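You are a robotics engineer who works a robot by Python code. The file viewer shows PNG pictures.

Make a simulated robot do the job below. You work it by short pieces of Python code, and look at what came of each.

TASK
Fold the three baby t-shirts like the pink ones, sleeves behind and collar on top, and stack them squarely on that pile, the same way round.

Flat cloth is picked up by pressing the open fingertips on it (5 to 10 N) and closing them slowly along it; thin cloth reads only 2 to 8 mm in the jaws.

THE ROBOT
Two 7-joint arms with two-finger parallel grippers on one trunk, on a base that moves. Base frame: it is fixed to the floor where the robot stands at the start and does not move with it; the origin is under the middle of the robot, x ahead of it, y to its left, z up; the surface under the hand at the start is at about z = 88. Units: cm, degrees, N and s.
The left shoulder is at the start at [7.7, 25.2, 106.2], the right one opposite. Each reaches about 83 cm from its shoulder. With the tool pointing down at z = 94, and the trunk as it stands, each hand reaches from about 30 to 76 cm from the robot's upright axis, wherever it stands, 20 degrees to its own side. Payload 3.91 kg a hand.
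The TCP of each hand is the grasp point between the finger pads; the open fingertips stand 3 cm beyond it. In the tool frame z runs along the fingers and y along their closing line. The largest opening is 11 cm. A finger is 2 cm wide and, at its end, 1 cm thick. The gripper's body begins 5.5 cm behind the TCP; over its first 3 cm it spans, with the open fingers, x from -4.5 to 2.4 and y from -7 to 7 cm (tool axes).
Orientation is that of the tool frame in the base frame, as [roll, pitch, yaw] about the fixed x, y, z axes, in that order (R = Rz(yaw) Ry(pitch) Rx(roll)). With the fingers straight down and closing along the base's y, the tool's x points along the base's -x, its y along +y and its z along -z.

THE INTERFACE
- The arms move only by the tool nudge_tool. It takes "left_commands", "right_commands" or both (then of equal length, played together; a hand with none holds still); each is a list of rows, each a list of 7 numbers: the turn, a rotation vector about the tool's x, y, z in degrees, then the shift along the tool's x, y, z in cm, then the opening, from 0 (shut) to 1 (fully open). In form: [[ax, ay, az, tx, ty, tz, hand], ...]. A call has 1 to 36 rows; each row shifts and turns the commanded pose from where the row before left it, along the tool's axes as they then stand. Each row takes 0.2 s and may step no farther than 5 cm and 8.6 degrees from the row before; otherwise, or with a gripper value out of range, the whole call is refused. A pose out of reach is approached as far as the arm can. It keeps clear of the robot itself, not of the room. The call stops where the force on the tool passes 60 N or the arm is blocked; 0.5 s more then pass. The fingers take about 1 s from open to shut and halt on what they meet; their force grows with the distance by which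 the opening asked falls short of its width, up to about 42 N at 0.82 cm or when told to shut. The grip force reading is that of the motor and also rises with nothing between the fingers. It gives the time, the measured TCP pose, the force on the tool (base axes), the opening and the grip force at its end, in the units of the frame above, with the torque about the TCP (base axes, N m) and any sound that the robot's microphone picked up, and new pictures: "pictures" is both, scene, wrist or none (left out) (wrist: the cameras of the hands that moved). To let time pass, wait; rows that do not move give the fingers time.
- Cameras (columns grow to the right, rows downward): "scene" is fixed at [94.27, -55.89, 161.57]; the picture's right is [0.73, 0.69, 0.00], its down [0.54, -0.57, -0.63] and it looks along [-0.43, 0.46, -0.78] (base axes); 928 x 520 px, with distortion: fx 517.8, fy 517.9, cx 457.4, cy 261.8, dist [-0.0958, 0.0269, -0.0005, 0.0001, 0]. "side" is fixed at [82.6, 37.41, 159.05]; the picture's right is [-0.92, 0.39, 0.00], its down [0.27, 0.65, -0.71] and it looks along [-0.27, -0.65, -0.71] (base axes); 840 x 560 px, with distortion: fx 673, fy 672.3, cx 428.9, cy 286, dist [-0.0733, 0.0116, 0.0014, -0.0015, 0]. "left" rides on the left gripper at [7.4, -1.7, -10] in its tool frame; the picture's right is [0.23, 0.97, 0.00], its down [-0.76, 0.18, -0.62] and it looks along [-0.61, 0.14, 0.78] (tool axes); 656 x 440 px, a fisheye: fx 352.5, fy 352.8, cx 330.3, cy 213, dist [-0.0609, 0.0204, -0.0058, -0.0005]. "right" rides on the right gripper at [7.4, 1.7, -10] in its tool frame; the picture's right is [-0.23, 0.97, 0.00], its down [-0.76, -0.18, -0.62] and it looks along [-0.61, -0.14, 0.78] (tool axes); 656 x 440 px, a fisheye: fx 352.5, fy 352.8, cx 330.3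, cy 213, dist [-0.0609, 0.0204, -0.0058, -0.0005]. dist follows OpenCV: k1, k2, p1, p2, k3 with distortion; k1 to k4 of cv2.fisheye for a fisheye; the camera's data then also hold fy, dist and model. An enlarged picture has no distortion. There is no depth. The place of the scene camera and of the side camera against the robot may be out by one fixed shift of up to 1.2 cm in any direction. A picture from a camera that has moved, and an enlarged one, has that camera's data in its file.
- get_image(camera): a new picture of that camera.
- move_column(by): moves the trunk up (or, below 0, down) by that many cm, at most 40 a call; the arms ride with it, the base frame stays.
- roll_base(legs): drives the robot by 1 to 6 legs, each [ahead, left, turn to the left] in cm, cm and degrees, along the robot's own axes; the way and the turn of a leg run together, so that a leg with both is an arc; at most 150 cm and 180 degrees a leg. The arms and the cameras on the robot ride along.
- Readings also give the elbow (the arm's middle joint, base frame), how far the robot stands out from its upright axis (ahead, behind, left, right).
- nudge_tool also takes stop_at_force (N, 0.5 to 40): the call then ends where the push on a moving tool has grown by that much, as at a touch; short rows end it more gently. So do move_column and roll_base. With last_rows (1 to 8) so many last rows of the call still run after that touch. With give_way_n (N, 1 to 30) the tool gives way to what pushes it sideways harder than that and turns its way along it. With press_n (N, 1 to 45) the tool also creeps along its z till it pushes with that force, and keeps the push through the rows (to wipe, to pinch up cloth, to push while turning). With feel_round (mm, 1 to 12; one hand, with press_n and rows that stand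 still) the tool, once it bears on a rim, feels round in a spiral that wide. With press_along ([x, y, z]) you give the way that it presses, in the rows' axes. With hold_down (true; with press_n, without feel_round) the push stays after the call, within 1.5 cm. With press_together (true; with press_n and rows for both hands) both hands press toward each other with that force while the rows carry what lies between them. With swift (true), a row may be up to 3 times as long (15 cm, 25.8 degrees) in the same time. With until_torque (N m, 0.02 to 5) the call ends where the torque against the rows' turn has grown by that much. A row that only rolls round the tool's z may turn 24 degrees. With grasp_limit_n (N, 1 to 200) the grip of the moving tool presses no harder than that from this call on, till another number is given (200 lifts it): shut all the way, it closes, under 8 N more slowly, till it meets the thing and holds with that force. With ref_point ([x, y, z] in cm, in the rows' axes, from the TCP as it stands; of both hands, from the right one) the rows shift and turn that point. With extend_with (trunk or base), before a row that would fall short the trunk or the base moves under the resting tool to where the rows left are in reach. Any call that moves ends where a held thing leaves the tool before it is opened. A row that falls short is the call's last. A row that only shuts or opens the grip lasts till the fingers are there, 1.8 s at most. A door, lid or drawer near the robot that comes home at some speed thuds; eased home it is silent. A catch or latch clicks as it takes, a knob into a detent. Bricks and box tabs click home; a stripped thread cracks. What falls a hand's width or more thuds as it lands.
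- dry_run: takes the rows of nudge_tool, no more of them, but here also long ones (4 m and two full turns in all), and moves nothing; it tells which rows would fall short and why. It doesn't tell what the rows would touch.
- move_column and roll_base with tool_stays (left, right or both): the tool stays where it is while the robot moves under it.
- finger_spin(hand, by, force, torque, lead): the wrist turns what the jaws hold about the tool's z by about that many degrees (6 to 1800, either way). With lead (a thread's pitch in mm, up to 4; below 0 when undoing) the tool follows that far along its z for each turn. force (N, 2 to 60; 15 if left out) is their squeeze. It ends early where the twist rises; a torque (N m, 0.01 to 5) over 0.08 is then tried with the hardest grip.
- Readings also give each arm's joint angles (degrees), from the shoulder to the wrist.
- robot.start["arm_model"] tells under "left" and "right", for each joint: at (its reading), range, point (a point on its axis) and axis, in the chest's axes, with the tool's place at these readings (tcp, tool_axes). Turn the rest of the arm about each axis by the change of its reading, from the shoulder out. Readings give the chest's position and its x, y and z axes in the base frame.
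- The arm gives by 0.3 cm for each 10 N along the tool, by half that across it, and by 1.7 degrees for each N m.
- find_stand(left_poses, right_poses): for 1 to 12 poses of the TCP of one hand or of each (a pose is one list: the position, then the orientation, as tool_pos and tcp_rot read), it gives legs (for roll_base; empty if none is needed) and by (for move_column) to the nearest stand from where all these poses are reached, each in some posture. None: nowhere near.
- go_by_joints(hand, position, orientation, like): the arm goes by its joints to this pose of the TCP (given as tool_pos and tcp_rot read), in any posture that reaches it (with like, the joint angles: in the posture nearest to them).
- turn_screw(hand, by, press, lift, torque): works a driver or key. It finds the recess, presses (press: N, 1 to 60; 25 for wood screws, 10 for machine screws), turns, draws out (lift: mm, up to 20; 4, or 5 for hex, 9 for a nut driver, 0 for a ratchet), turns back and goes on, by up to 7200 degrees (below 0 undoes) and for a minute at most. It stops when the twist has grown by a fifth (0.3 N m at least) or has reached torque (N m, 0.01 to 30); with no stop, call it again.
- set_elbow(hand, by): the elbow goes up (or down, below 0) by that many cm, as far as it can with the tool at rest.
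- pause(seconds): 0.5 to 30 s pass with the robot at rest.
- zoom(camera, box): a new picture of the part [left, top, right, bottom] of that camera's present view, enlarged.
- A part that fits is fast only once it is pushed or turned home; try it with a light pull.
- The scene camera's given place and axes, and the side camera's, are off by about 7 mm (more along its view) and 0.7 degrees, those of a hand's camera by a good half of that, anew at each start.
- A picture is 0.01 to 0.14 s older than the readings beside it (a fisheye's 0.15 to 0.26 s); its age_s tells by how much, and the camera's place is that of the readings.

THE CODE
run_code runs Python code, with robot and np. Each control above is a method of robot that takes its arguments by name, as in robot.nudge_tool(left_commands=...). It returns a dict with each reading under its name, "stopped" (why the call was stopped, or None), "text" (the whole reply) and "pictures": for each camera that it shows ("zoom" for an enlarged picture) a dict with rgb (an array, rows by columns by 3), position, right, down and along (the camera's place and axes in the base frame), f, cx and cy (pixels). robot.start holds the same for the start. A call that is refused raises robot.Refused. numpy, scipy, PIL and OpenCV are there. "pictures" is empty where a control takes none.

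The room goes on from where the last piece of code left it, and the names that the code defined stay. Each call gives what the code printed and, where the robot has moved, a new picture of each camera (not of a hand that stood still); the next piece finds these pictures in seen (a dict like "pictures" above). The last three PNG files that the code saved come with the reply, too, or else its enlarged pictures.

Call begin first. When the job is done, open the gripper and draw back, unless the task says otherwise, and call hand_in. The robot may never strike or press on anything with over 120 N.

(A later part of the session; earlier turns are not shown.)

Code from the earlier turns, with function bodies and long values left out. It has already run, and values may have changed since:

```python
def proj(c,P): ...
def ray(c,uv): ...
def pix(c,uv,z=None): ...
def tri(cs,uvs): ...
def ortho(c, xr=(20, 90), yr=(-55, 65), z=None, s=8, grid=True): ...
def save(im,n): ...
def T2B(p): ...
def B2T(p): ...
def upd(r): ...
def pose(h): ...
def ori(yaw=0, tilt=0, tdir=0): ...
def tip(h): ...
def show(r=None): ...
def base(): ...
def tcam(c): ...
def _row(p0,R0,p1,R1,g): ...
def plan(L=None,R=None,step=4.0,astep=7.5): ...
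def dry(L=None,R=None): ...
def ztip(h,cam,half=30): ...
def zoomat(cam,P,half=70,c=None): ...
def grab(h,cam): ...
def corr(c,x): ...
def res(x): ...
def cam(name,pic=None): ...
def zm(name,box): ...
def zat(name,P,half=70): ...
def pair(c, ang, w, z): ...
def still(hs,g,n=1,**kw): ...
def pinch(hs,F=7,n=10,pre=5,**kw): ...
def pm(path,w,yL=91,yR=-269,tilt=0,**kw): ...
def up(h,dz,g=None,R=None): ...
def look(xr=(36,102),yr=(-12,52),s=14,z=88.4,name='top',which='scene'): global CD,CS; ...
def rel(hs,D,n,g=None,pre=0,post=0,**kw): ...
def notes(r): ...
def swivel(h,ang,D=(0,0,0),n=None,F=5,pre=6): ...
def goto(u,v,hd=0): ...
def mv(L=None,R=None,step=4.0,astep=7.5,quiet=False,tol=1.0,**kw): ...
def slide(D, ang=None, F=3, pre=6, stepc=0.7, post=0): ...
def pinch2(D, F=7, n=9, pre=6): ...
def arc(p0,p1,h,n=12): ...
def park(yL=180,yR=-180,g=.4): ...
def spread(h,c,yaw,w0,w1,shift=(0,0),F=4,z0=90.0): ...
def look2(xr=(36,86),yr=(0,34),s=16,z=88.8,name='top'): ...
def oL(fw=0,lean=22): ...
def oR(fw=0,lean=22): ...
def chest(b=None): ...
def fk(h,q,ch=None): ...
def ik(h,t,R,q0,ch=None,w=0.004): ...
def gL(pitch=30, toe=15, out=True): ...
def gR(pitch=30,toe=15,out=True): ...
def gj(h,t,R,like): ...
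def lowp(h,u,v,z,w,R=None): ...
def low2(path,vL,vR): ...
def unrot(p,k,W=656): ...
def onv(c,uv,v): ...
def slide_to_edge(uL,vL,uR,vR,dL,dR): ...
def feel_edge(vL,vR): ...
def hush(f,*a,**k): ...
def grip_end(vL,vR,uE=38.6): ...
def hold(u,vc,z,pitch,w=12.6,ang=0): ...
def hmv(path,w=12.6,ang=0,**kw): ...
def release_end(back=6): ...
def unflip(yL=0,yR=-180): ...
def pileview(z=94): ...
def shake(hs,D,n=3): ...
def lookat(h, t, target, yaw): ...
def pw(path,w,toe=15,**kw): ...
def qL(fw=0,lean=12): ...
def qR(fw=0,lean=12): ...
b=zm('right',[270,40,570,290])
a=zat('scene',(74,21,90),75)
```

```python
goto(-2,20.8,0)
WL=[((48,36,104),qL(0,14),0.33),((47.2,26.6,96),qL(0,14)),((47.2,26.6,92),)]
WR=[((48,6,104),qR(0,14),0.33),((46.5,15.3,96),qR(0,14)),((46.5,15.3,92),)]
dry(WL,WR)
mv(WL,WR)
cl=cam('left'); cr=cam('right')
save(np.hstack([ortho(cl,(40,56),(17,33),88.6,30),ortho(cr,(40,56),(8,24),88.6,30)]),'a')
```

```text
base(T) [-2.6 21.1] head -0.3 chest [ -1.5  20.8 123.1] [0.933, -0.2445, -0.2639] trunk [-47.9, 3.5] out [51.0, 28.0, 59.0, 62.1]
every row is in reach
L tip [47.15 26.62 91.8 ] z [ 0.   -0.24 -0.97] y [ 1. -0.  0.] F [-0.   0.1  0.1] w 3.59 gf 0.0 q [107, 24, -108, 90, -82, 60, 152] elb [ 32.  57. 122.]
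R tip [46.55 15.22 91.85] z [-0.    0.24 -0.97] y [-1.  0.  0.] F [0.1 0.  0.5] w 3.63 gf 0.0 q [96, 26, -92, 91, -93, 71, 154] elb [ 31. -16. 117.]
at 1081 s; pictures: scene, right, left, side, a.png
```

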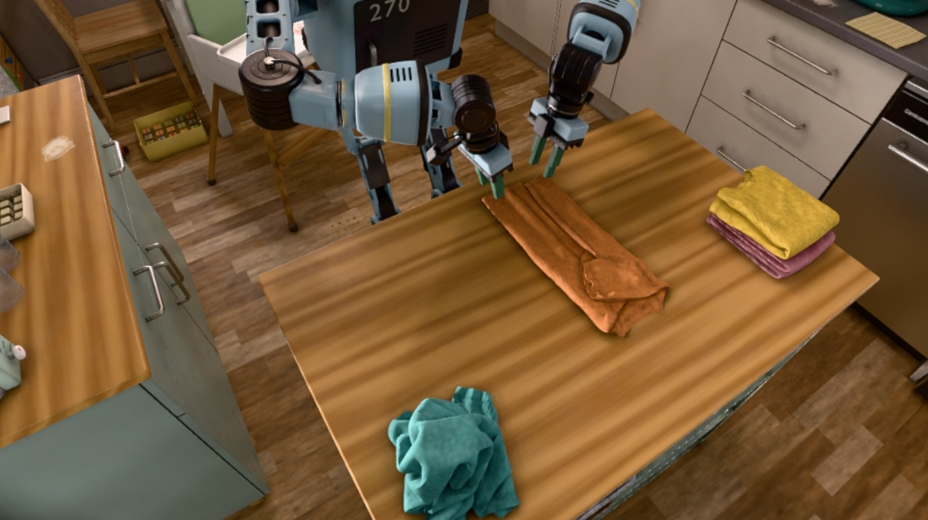

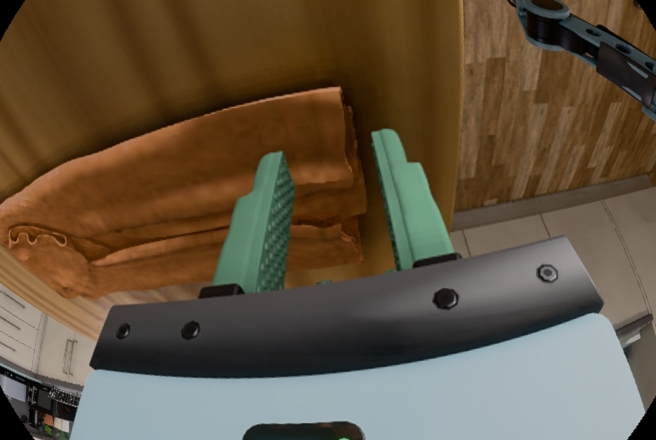

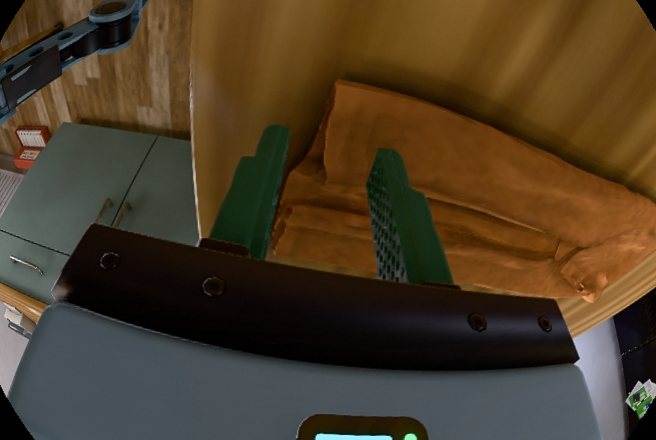

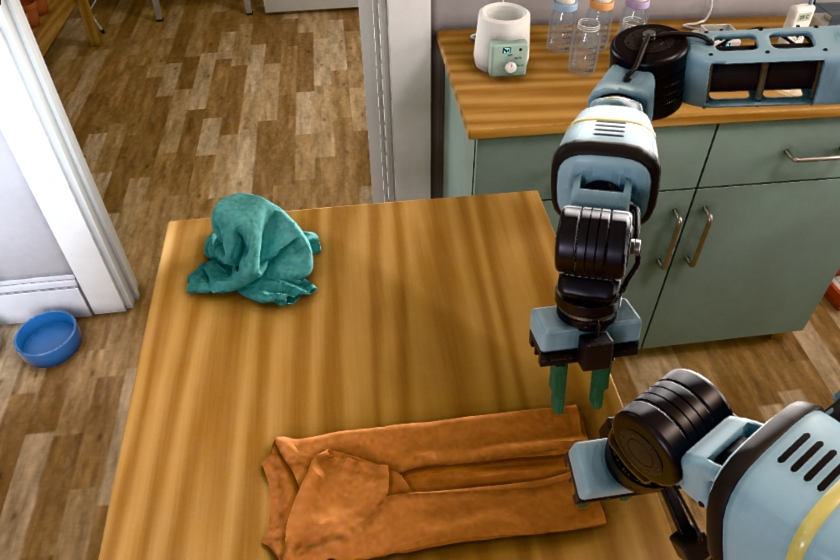

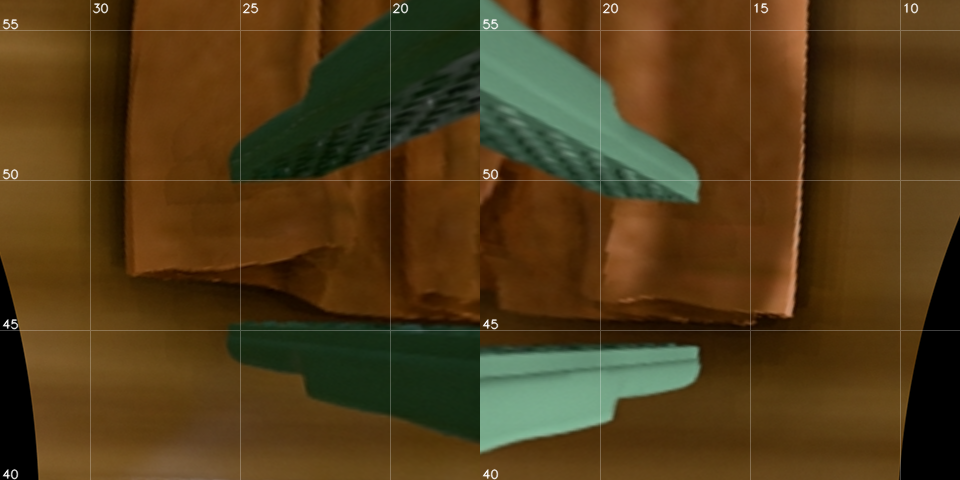

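```python
mv(L=[((48.1,26.6,91.5),),((48.1,26.6,89.4),)],R=[((46.6,15.4,91.5),),((46.6,15.4,89.4),)],step=1,quiet=True)
pinch2({'L':(1.7,0),'R':(1.7,0)},F=8,pre=8,n=11)
mv([((50.3,26.6,91),),((53,26.6,96.5),),((57,26.6,100),)],[((48.9,15.4,91),),((52,15.4,97),),((56.5,15.4,100.7),)],step=1.2)
a=zm('left',[150,20,520,320]); b=zm('right',[130,20,500,320]); save(np.hstack([a['rgb'],b['rgb']]),'a')
c=zat('scene',(58,20,94),100); save(c['rgb'],'c')
```

```text
L tip [49.6  25.98 88.42] z [ 0.   -0.24 -0.97] y [1. 0. 0.] F [-2.4 -0.7  8.5] w 0.37 gf 37.9 q [102, 21, -108, 80, -82, 59, 146] elb [ 33.  55. 120.]
R tip [48.1  15.84 88.54] z [ 0.01  0.24 -0.97] y [-1.    0.   -0.01] F [-1.3 -0.2  9.4] w 0.37 gf 35.4 q [92, 23, -93, 84, -94, 68, 150] elb [ 31. -15. 115.]
L tip [57.09 26.87 99.68] z [-0.   -0.24 -0.97] y [ 1. -0. -0.] F [1.3 0.4 0. ] w 0.37 gf 37.5 q [109, 15, -100, 61, -72, 74, 133] elb [ 34.  52. 124.]
R tip [ 56.68  15.24 100.25] z [ 0.    0.24 -0.97] y [-1.  0. -0.] F [0.7 1.2 0.5] w 0.37 gf 36.2 q [102, 15, -86, 62, -85, 81, 136] elb [ 33. -10. 121.]
at 1091 s; pictures: scene, right, left, side, a.png, c.png
```

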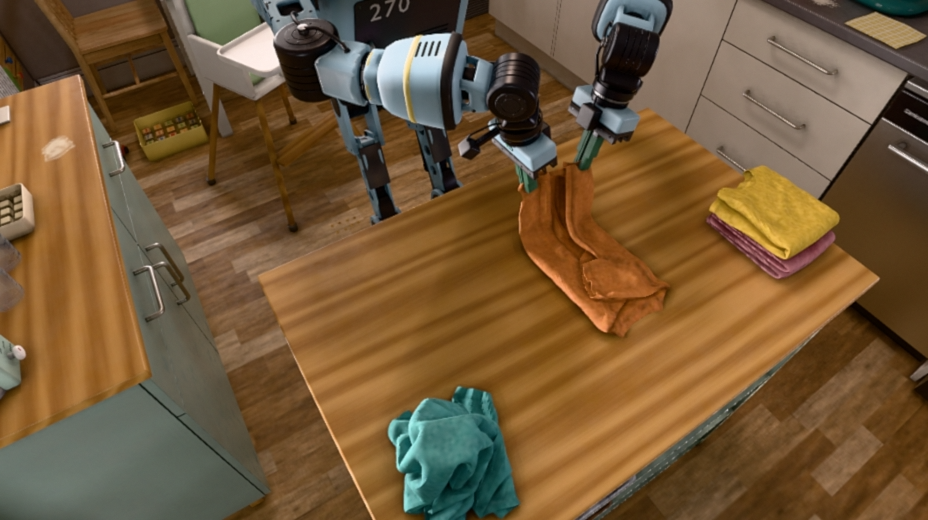

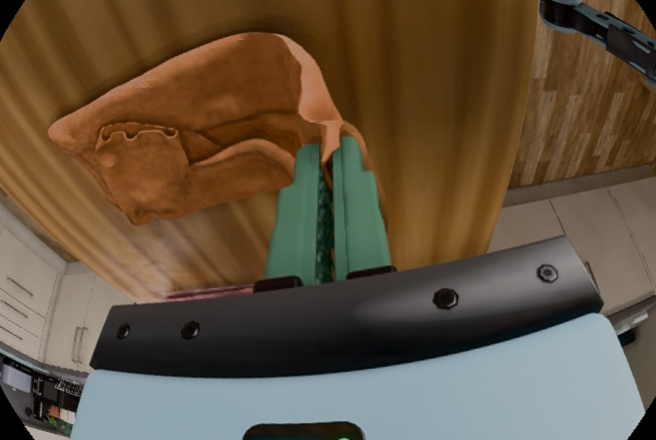

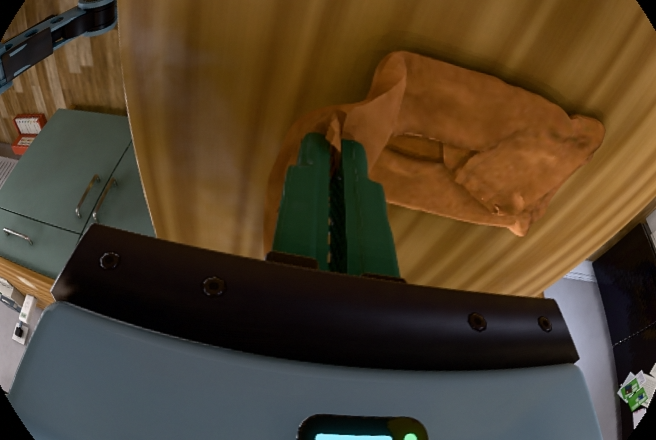

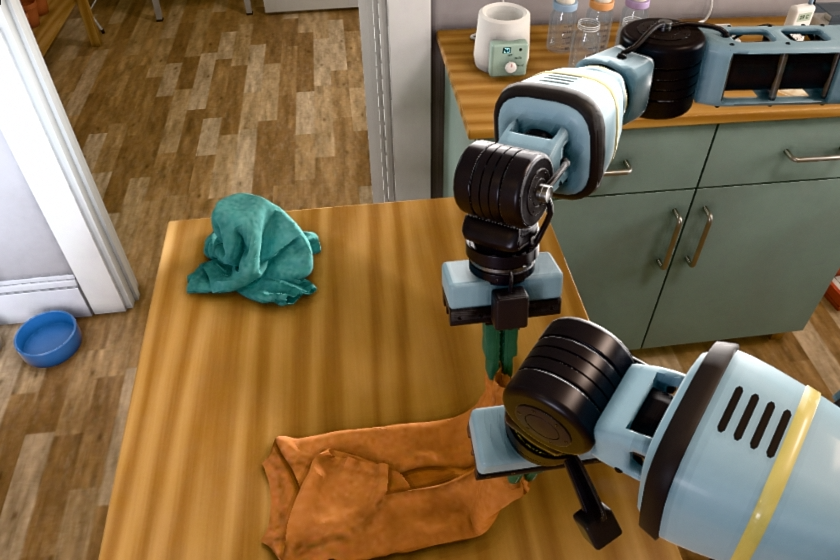

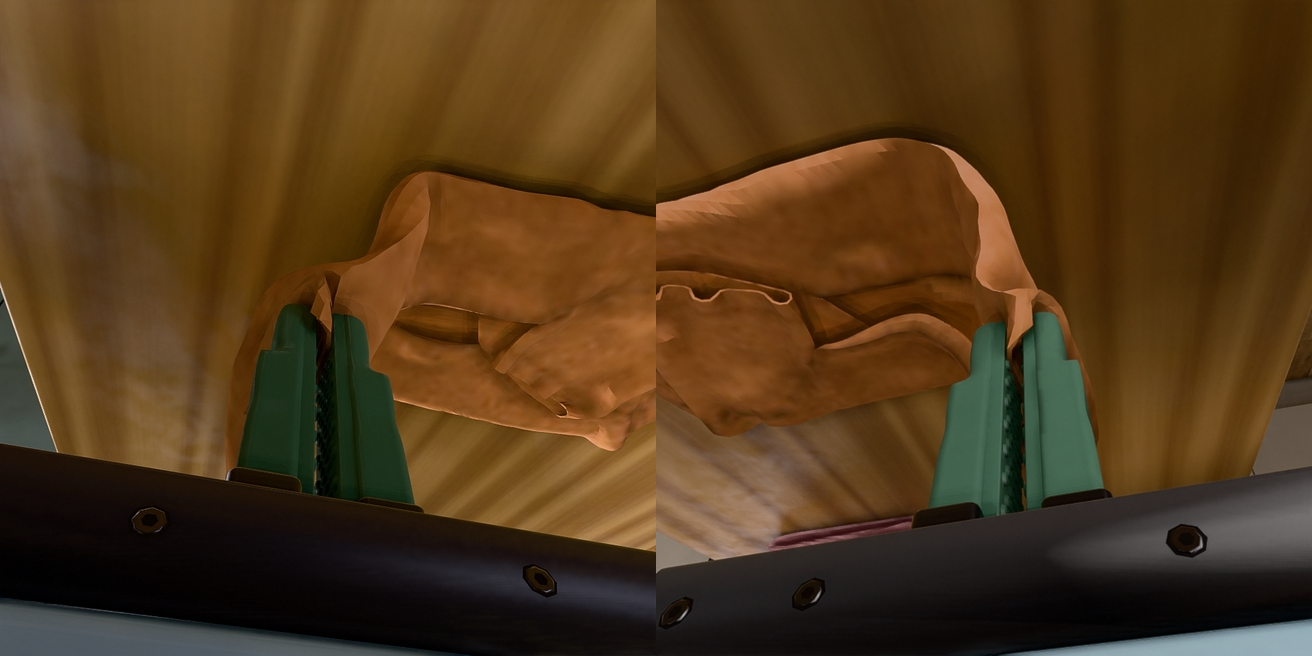

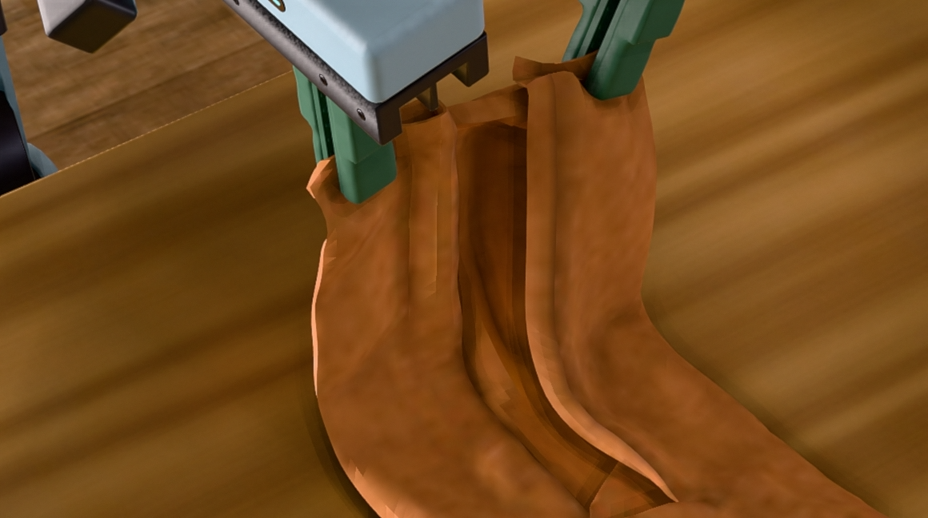

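```python
mv([((61.5,26.7,101.5),)],[((61.5,15.2,102.3),)],step=1.5,quiet=True)
r=upd(robot.roll_base(legs=[[15,0,0]],tool_stays='both')); notes(r); base()
mv([((67,26.7,101),),((72,26.7,98.5),)],[((67.3,15.1,101.6),),((72.6,15.1,99),)],step=1.5,quiet=True)
r=upd(robot.roll_base(legs=[[6,0,0]],tool_stays='both')); notes(r); base()
mv([((76.5,26.7,94.8),),((79.0,26.7,91.6),)],[((77.3,15.0,95),),((80.0,15.0,91.6),)],step=1.2)
cl=cam('left'); cr=cam('right')
save(np.hstack([ortho(cl,(60,88),(14,33),89.6,25),ortho(cr,(60,88),(8,27),89.6,25)]),'a')
c=zat('scene',(74,20,90),100); save(c['rgb'],'c')
```

```text
base(T) [12.3 20.9] head -0.2 chest [ 13.5  20.8 123.1] [0.9326, -0.2444, -0.2655] trunk [-47.9, 3.5] out [54.8, 28.0, 44.8, 44.2]
base(T) [18.2 20.9] head 0.0 chest [ 19.4  20.7 123.2] [0.9325, -0.2444, -0.2658] trunk [-47.9, 3.5] out [60.1, 28.0, 42.8, 41.7]
L tip [79.07 26.71 91.66] z [ 0.   -0.24 -0.97] y [ 1. -0.  0.] F [-0.6 -0.1  0.8] w 0.37 gf 37.9 q [101, 11, -102, 52, -75, 69, 128] elb [ 55.  49. 119.]
R tip [79.99 14.94 91.64] z [-0.    0.25 -0.97] y [-1. -0.  0.] F [-0.8 -0.1 -0.4] w 0.37 gf 36.1 q [95, 9, -87, 46, -87, 76, 125] elb [ 54.  -7. 117.]
at 1103 s; pictures: scene, right, left, side, a.png, c.png
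```

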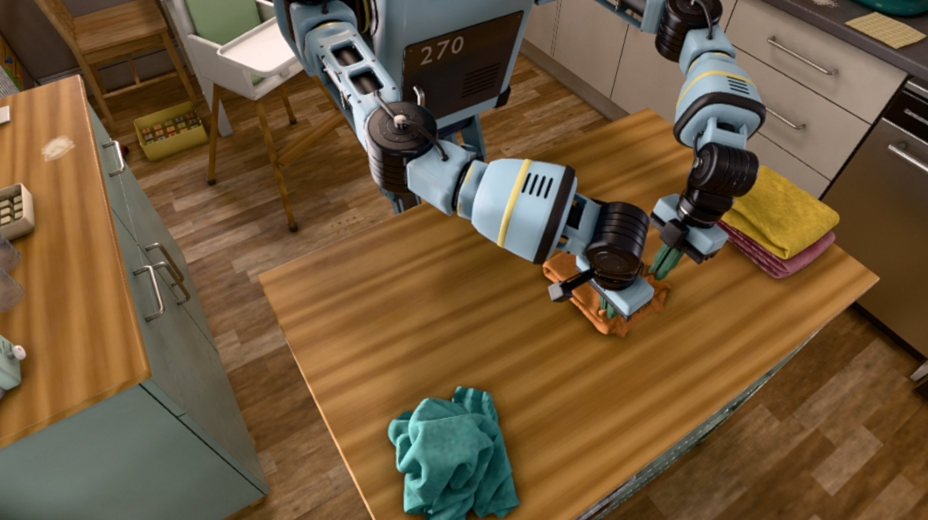

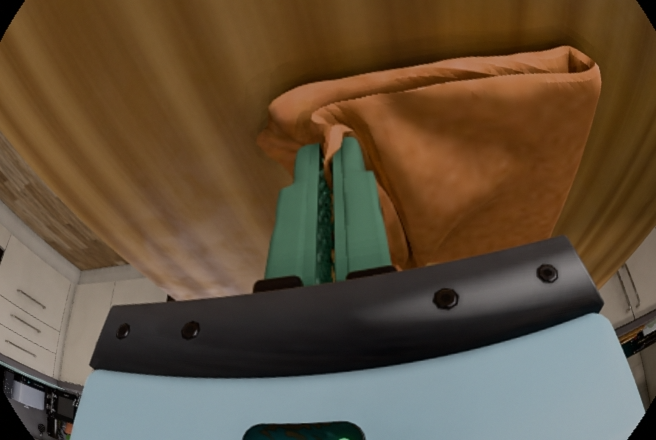

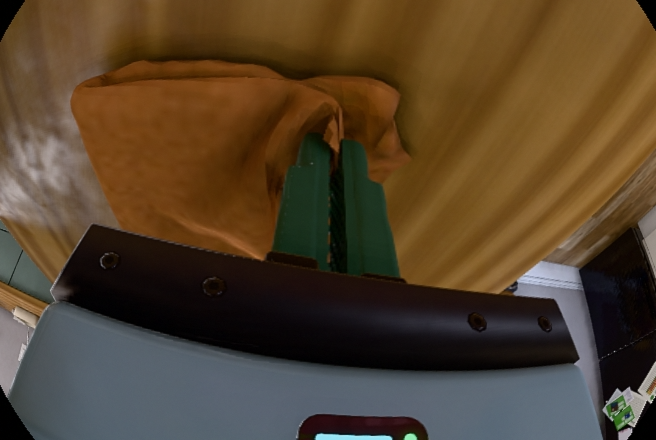

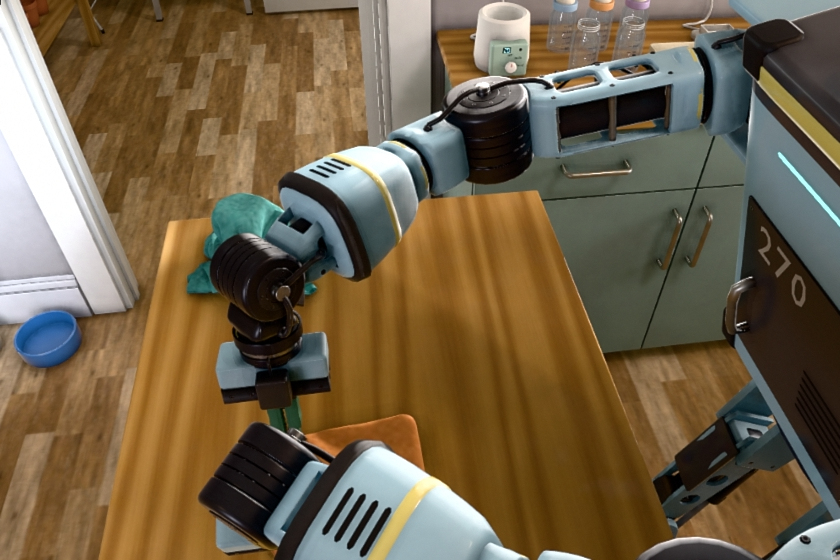

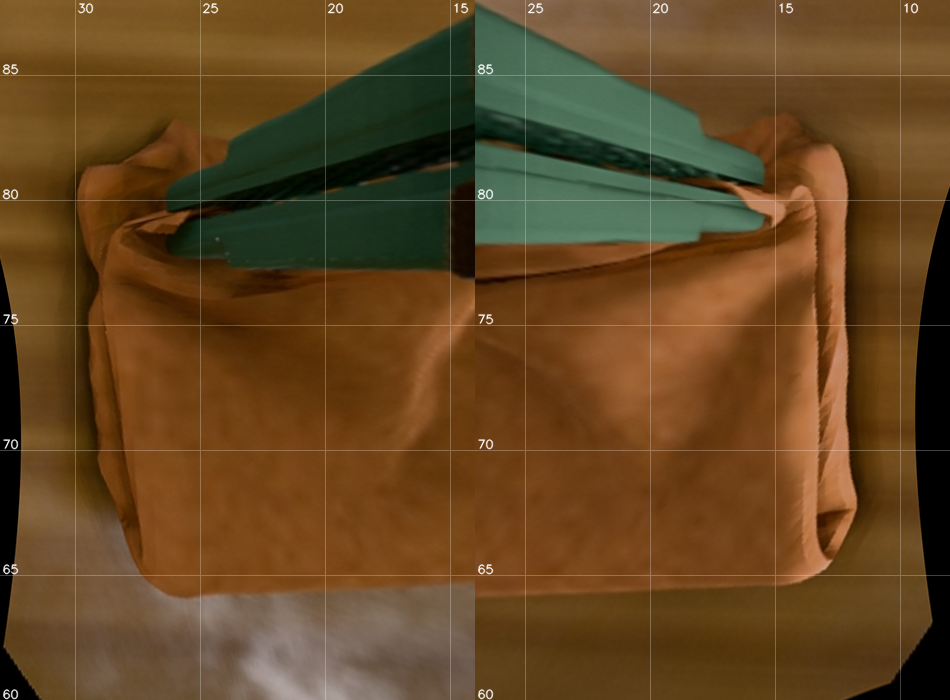

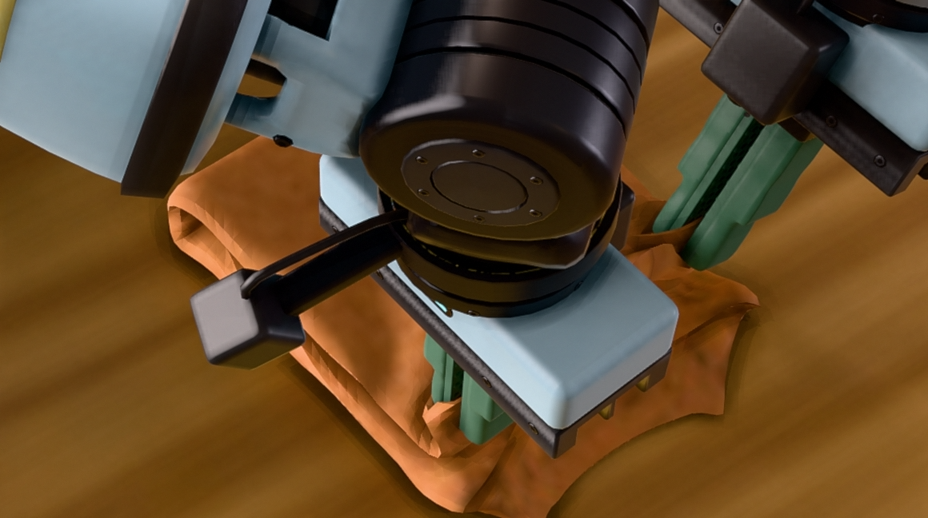

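```python
mv([((79.4,26.9,90.9),)],[((80.4,14.8,90.9),)],step=0.7,quiet=True)
hush(rel,'LR',(0.5,0,0),5,g=0.22)
hush(rel,'LR',(0.8,0,-0.3),2)
hush(rel,'LR',[(2.2,0,0),(1.4,0,0)],5)
hush(rel,'LR',(0,0,8),4)
mv(L=[((72,36,104),qL(0,10)),((60,48,108),ori(180))],R=[((72,4,104),qR(0,10)),((56,-12,112),ori(-180))],quiet=True)
im=look((58,90),(6,36),25,90)
a=zat('scene',(74,21,90),75); save(a['rgb'],'a')
c=zat('side',(74,20,90),110); save(c['rgb'],'c')
```

```text
at 1113 s; pictures: scene, right, left, side, top.png, a.png, c.png
```

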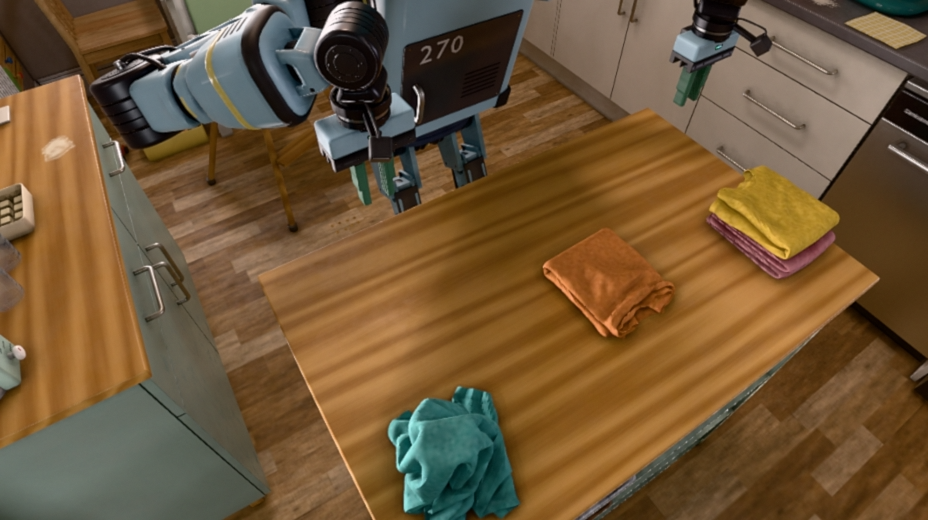

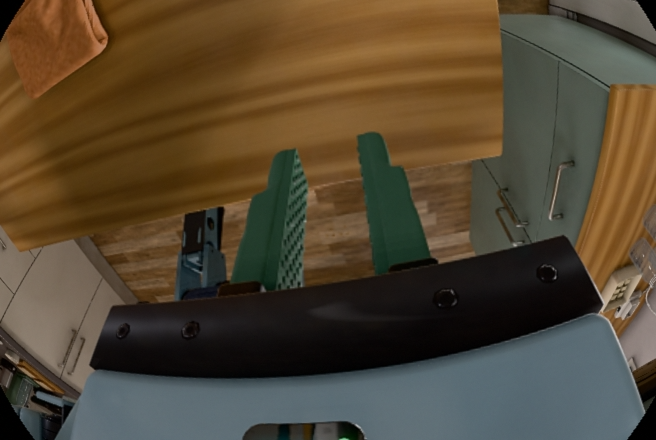

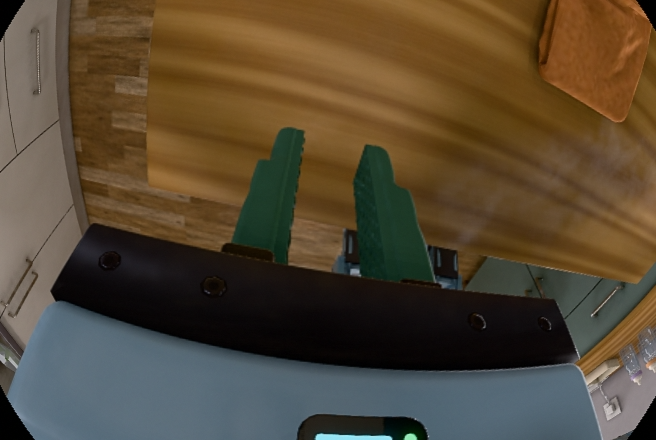

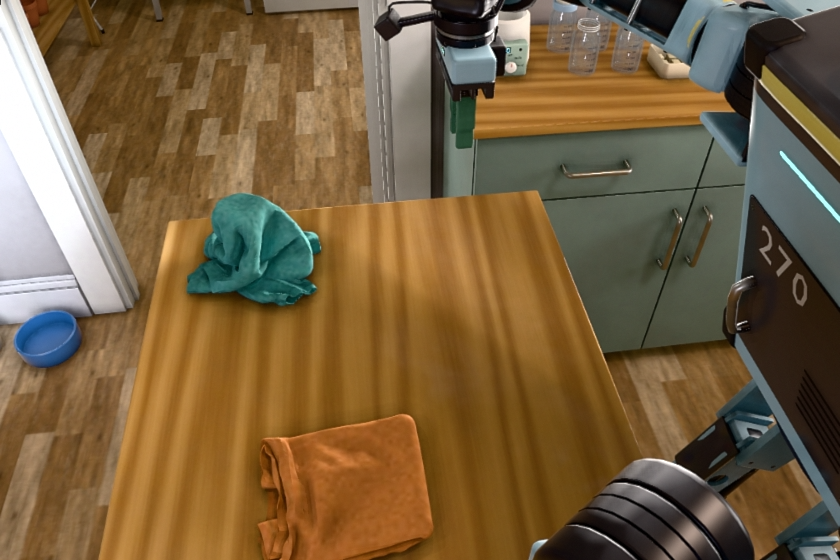

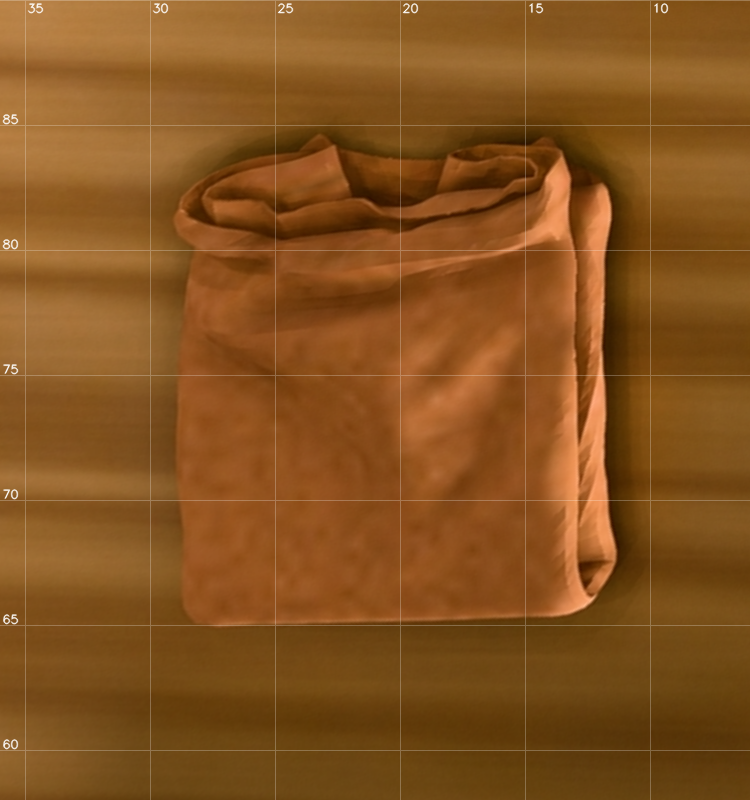

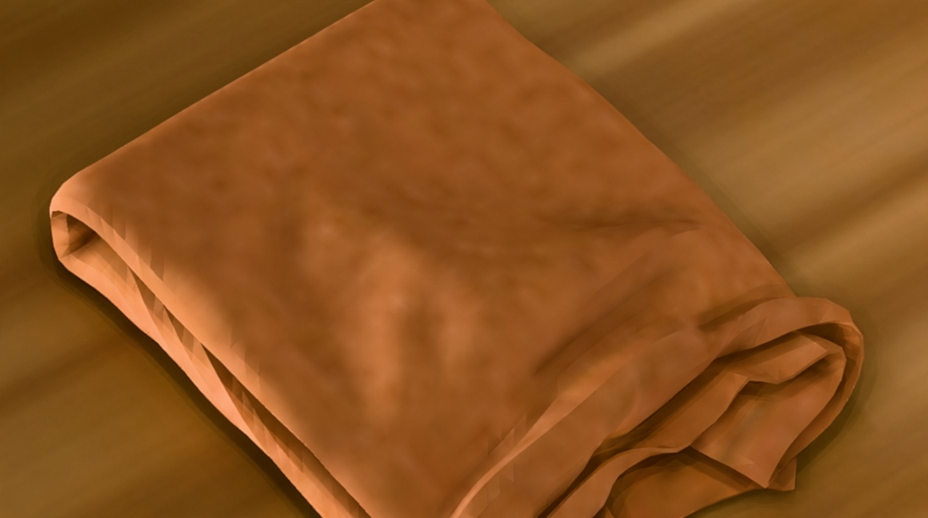

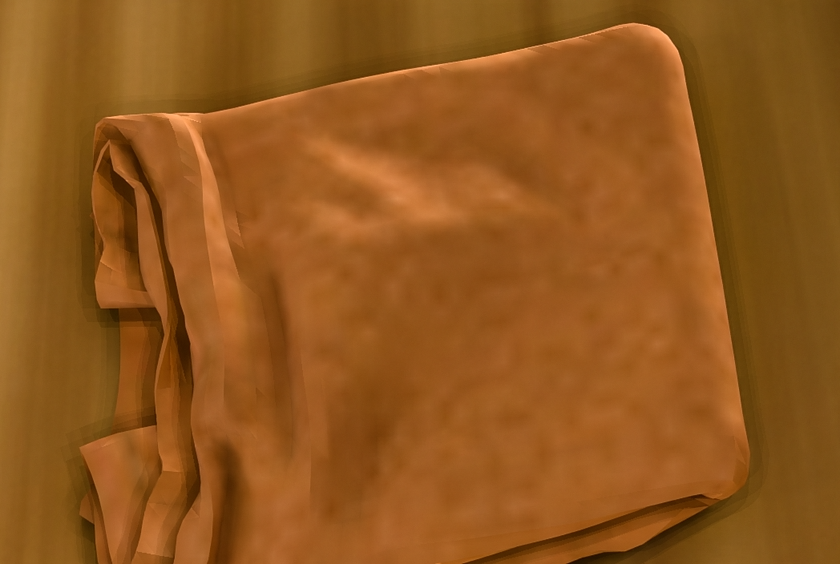

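```python
goto(15,20.5,0)
WL=[((64,36,104),qL(0,14),0.4),((66.2,26.3,96),qL(0,14)),((66.2,26.3,92.5),)]
WR=[((64,6,104),qR(0,14),0.4),((66.6,14.9,96),qR(0,14)),((66.6,14.9,92.5),)]
mv(WL,WR)
cl=cam('left'); cr=cam('right')
save(np.hstack([ortho(cl,(58,74),(17,33),89.3,30),ortho(cr,(58,74),(8,24),89.3,30)]),'a')
```

```text
base(T) [15.  20.3] head -0.2 chest [ 16.3  20.4 123.2] [0.933, -0.2445, -0.2639] trunk [-48.0, 3.5] out [51.9, 28.0, 58.5, 61.9]
L tip [66.33 26.18 92.58] z [ 0.   -0.25 -0.97] y [ 1.   -0.    0.01] F [ 0.5 -0.1  0.2] w 4.43 gf 0.0 q [104, 24, -104, 86, -83, 63, 150] elb [ 50.  57. 121.]
R tip [66.5  14.99 92.57] z [-0.01  0.24 -0.97] y [-1.   -0.    0.01] F [ 0.1  0.4 -0.1] w 4.41 gf 0.0 q [94, 24, -88, 84, -93, 74, 149] elb [ 49. -16. 117.]
at 1119 s; pictures: scene, right, left, side, a.png
```

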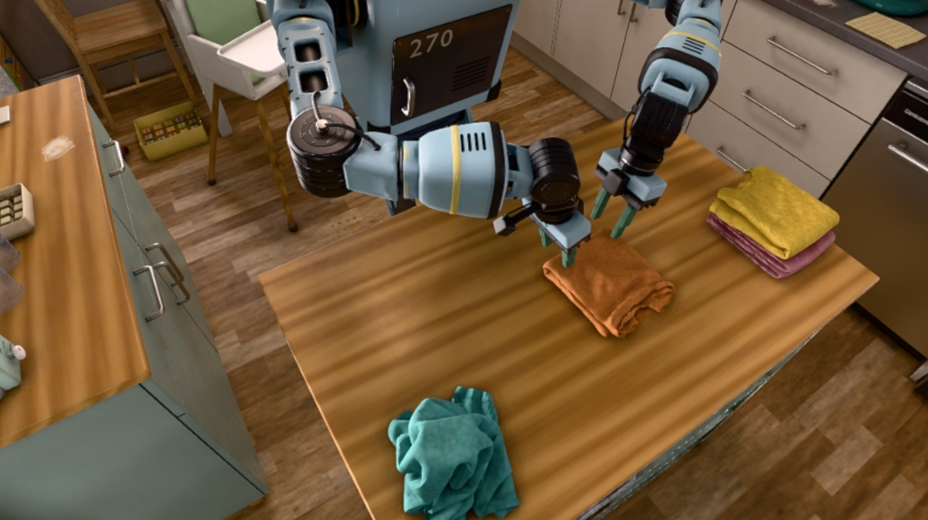

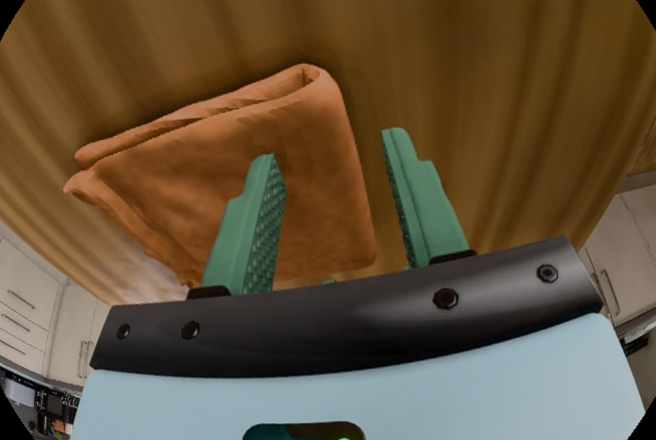

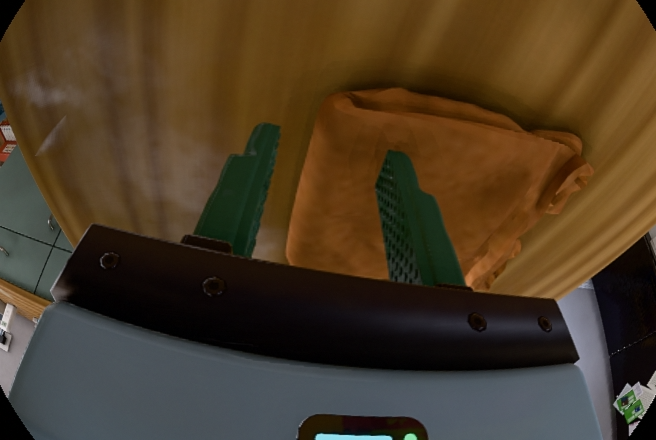

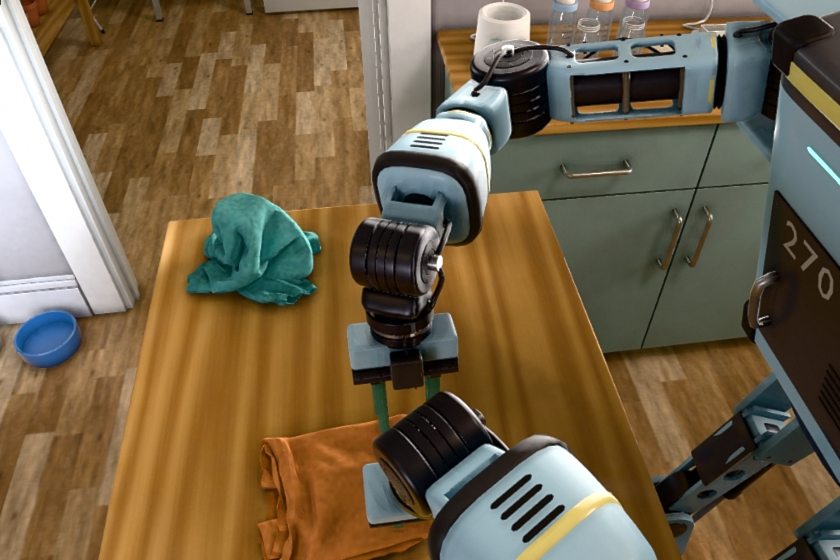

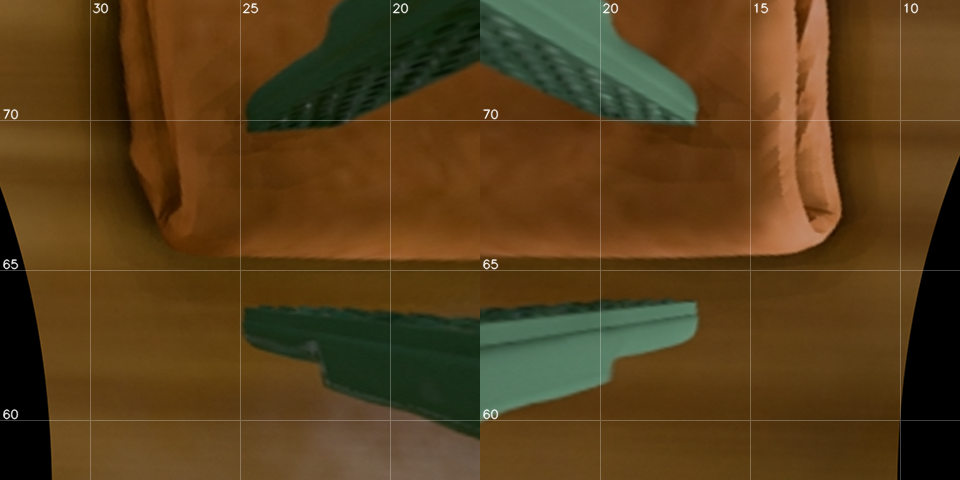

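```python
mv(L=[((66.7,26.0,92),None,0.38),((66.7,26.0,89.6),)],R=[((66.8,14.6,92),None,0.38),((66.8,14.6,89.6),)],step=1,quiet=True)
pinch2({'L':(1.6,0),'R':(1.6,0)},F=8,pre=8,n=11)
mv([((69,26,92),),((72,26,98),)],[((69,14.6,92),),((72,14.6,98),)],step=1.2)
c=zat('scene',(74,20,94),90); save(c['rgb'],'c')
```

```text
L tip [68.08 25.69 88.92] z [ 0.   -0.24 -0.97] y [1. 0. 0.] F [-1.8  0.2  8.8] w 0.65 gf 17.7 q [100, 21, -104, 78, -83, 62, 145] elb [ 50.  55. 119.]
R tip [68.35 15.05 88.92] z [ 0.    0.24 -0.97] y [-1. -0. -0.] F [-1.9 -1.3  7. ] w 0.74 gf 22.2 q [91, 21, -89, 76, -94, 71, 144] elb [ 49. -14. 115.]
L tip [72.12 26.09 97.44] z [ 0.   -0.24 -0.97] y [1. 0. 0.] F [ 0.1 -2.1 -1.1] w 0.64 gf 16.5 q [106, 19, -99, 70, -77, 71, 139] elb [ 51.  53. 123.]
R tip [71.98 14.4  97.5 ] z [-0.    0.24 -0.97] y [-1.  0.  0.] F [0.2 2.  0.5] w 0.73 gf 20.4 q [98, 18, -85, 70, -88, 80, 140] elb [ 50. -13. 119.]
at 1127 s; pictures: scene, right, left, side, c.png
```

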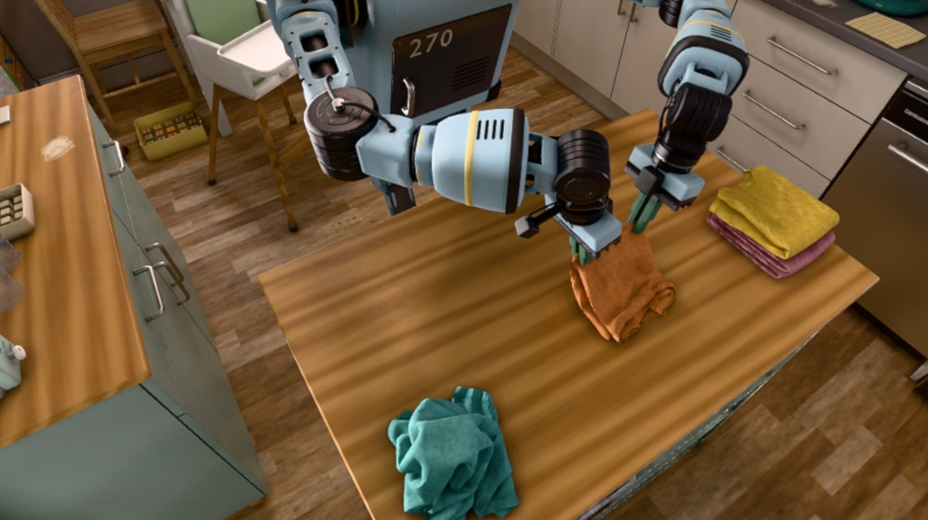

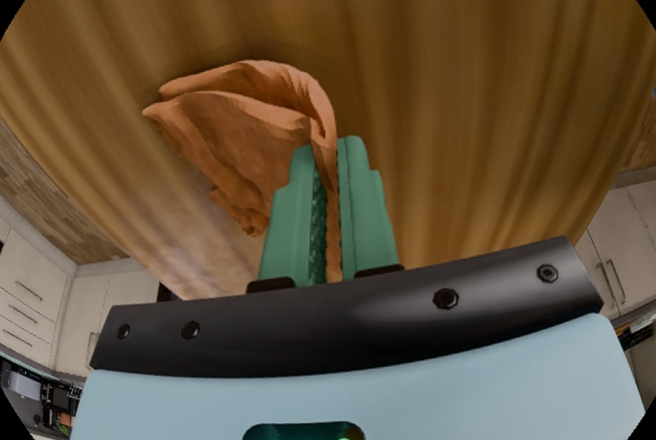

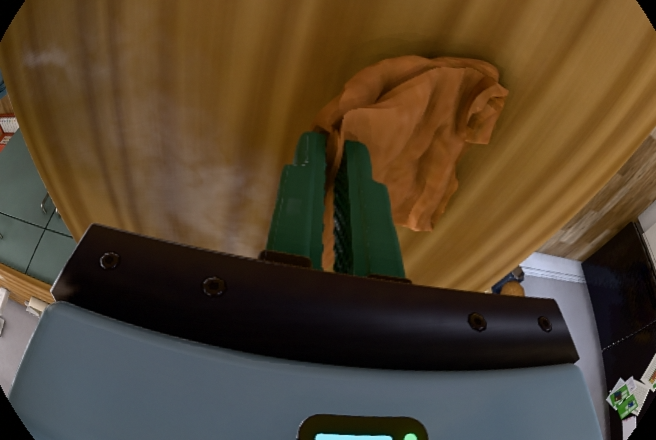

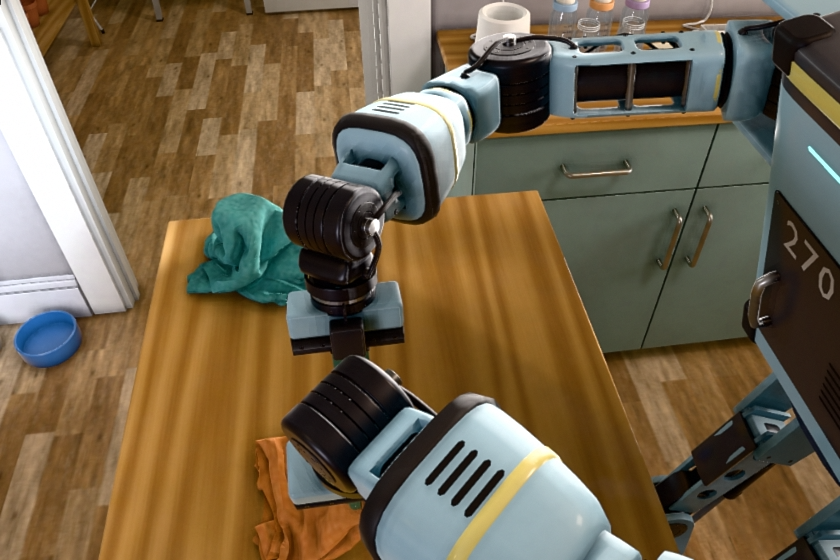

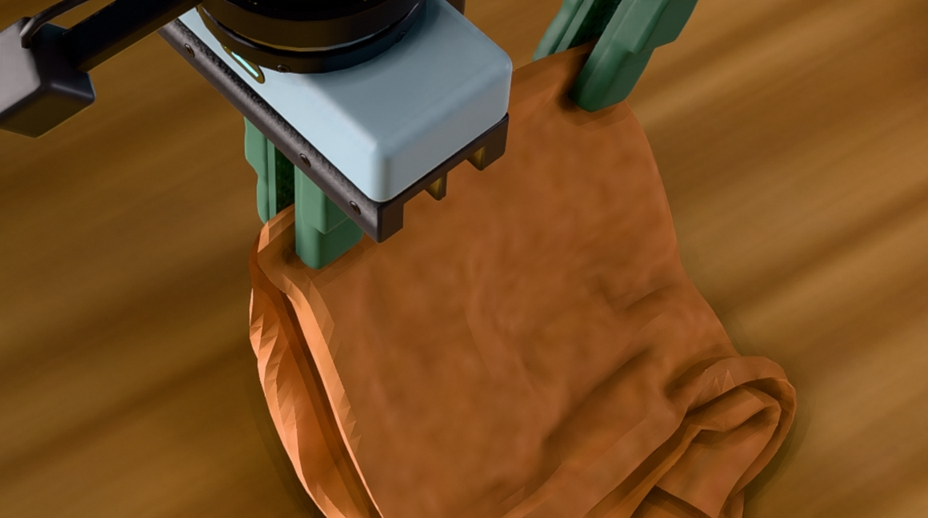

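```python
mv([((74,25.9,104),),((73,25.9,111),)],[((74,14.7,104),),((73,14.7,111),)],step=1.5)
robot.pause(seconds=1)
c=zat('scene',(73,20,101),90); save(c['rgb'],'c')
a=zm('left',[180,20,480,300]); b=zm('right',[180,20,480,300]); save(np.hstack([a['rgb'],b['rgb']]),'a')
```

```text
L tip [ 72.9   25.92 110.94] z [ 0.   -0.24 -0.97] y [1. 0. 0.] F [0.2 0.1 0.1] w 0.64 gf 16.3 q [117, 16, -93, 64, -70, 84, 138] elb [ 50.  52. 129.]
R tip [ 73.01  14.65 111.06] z [-0.    0.24 -0.97] y [-1.  0.  0.] F [ 0.2  0.6 -0.3] w 0.73 gf 21.2 q [110, 15, -80, 63, -82, 92, 139] elb [ 51. -11. 126.]
at 1131 s; pictures: scene, right, left, side, c.png, a.png
```

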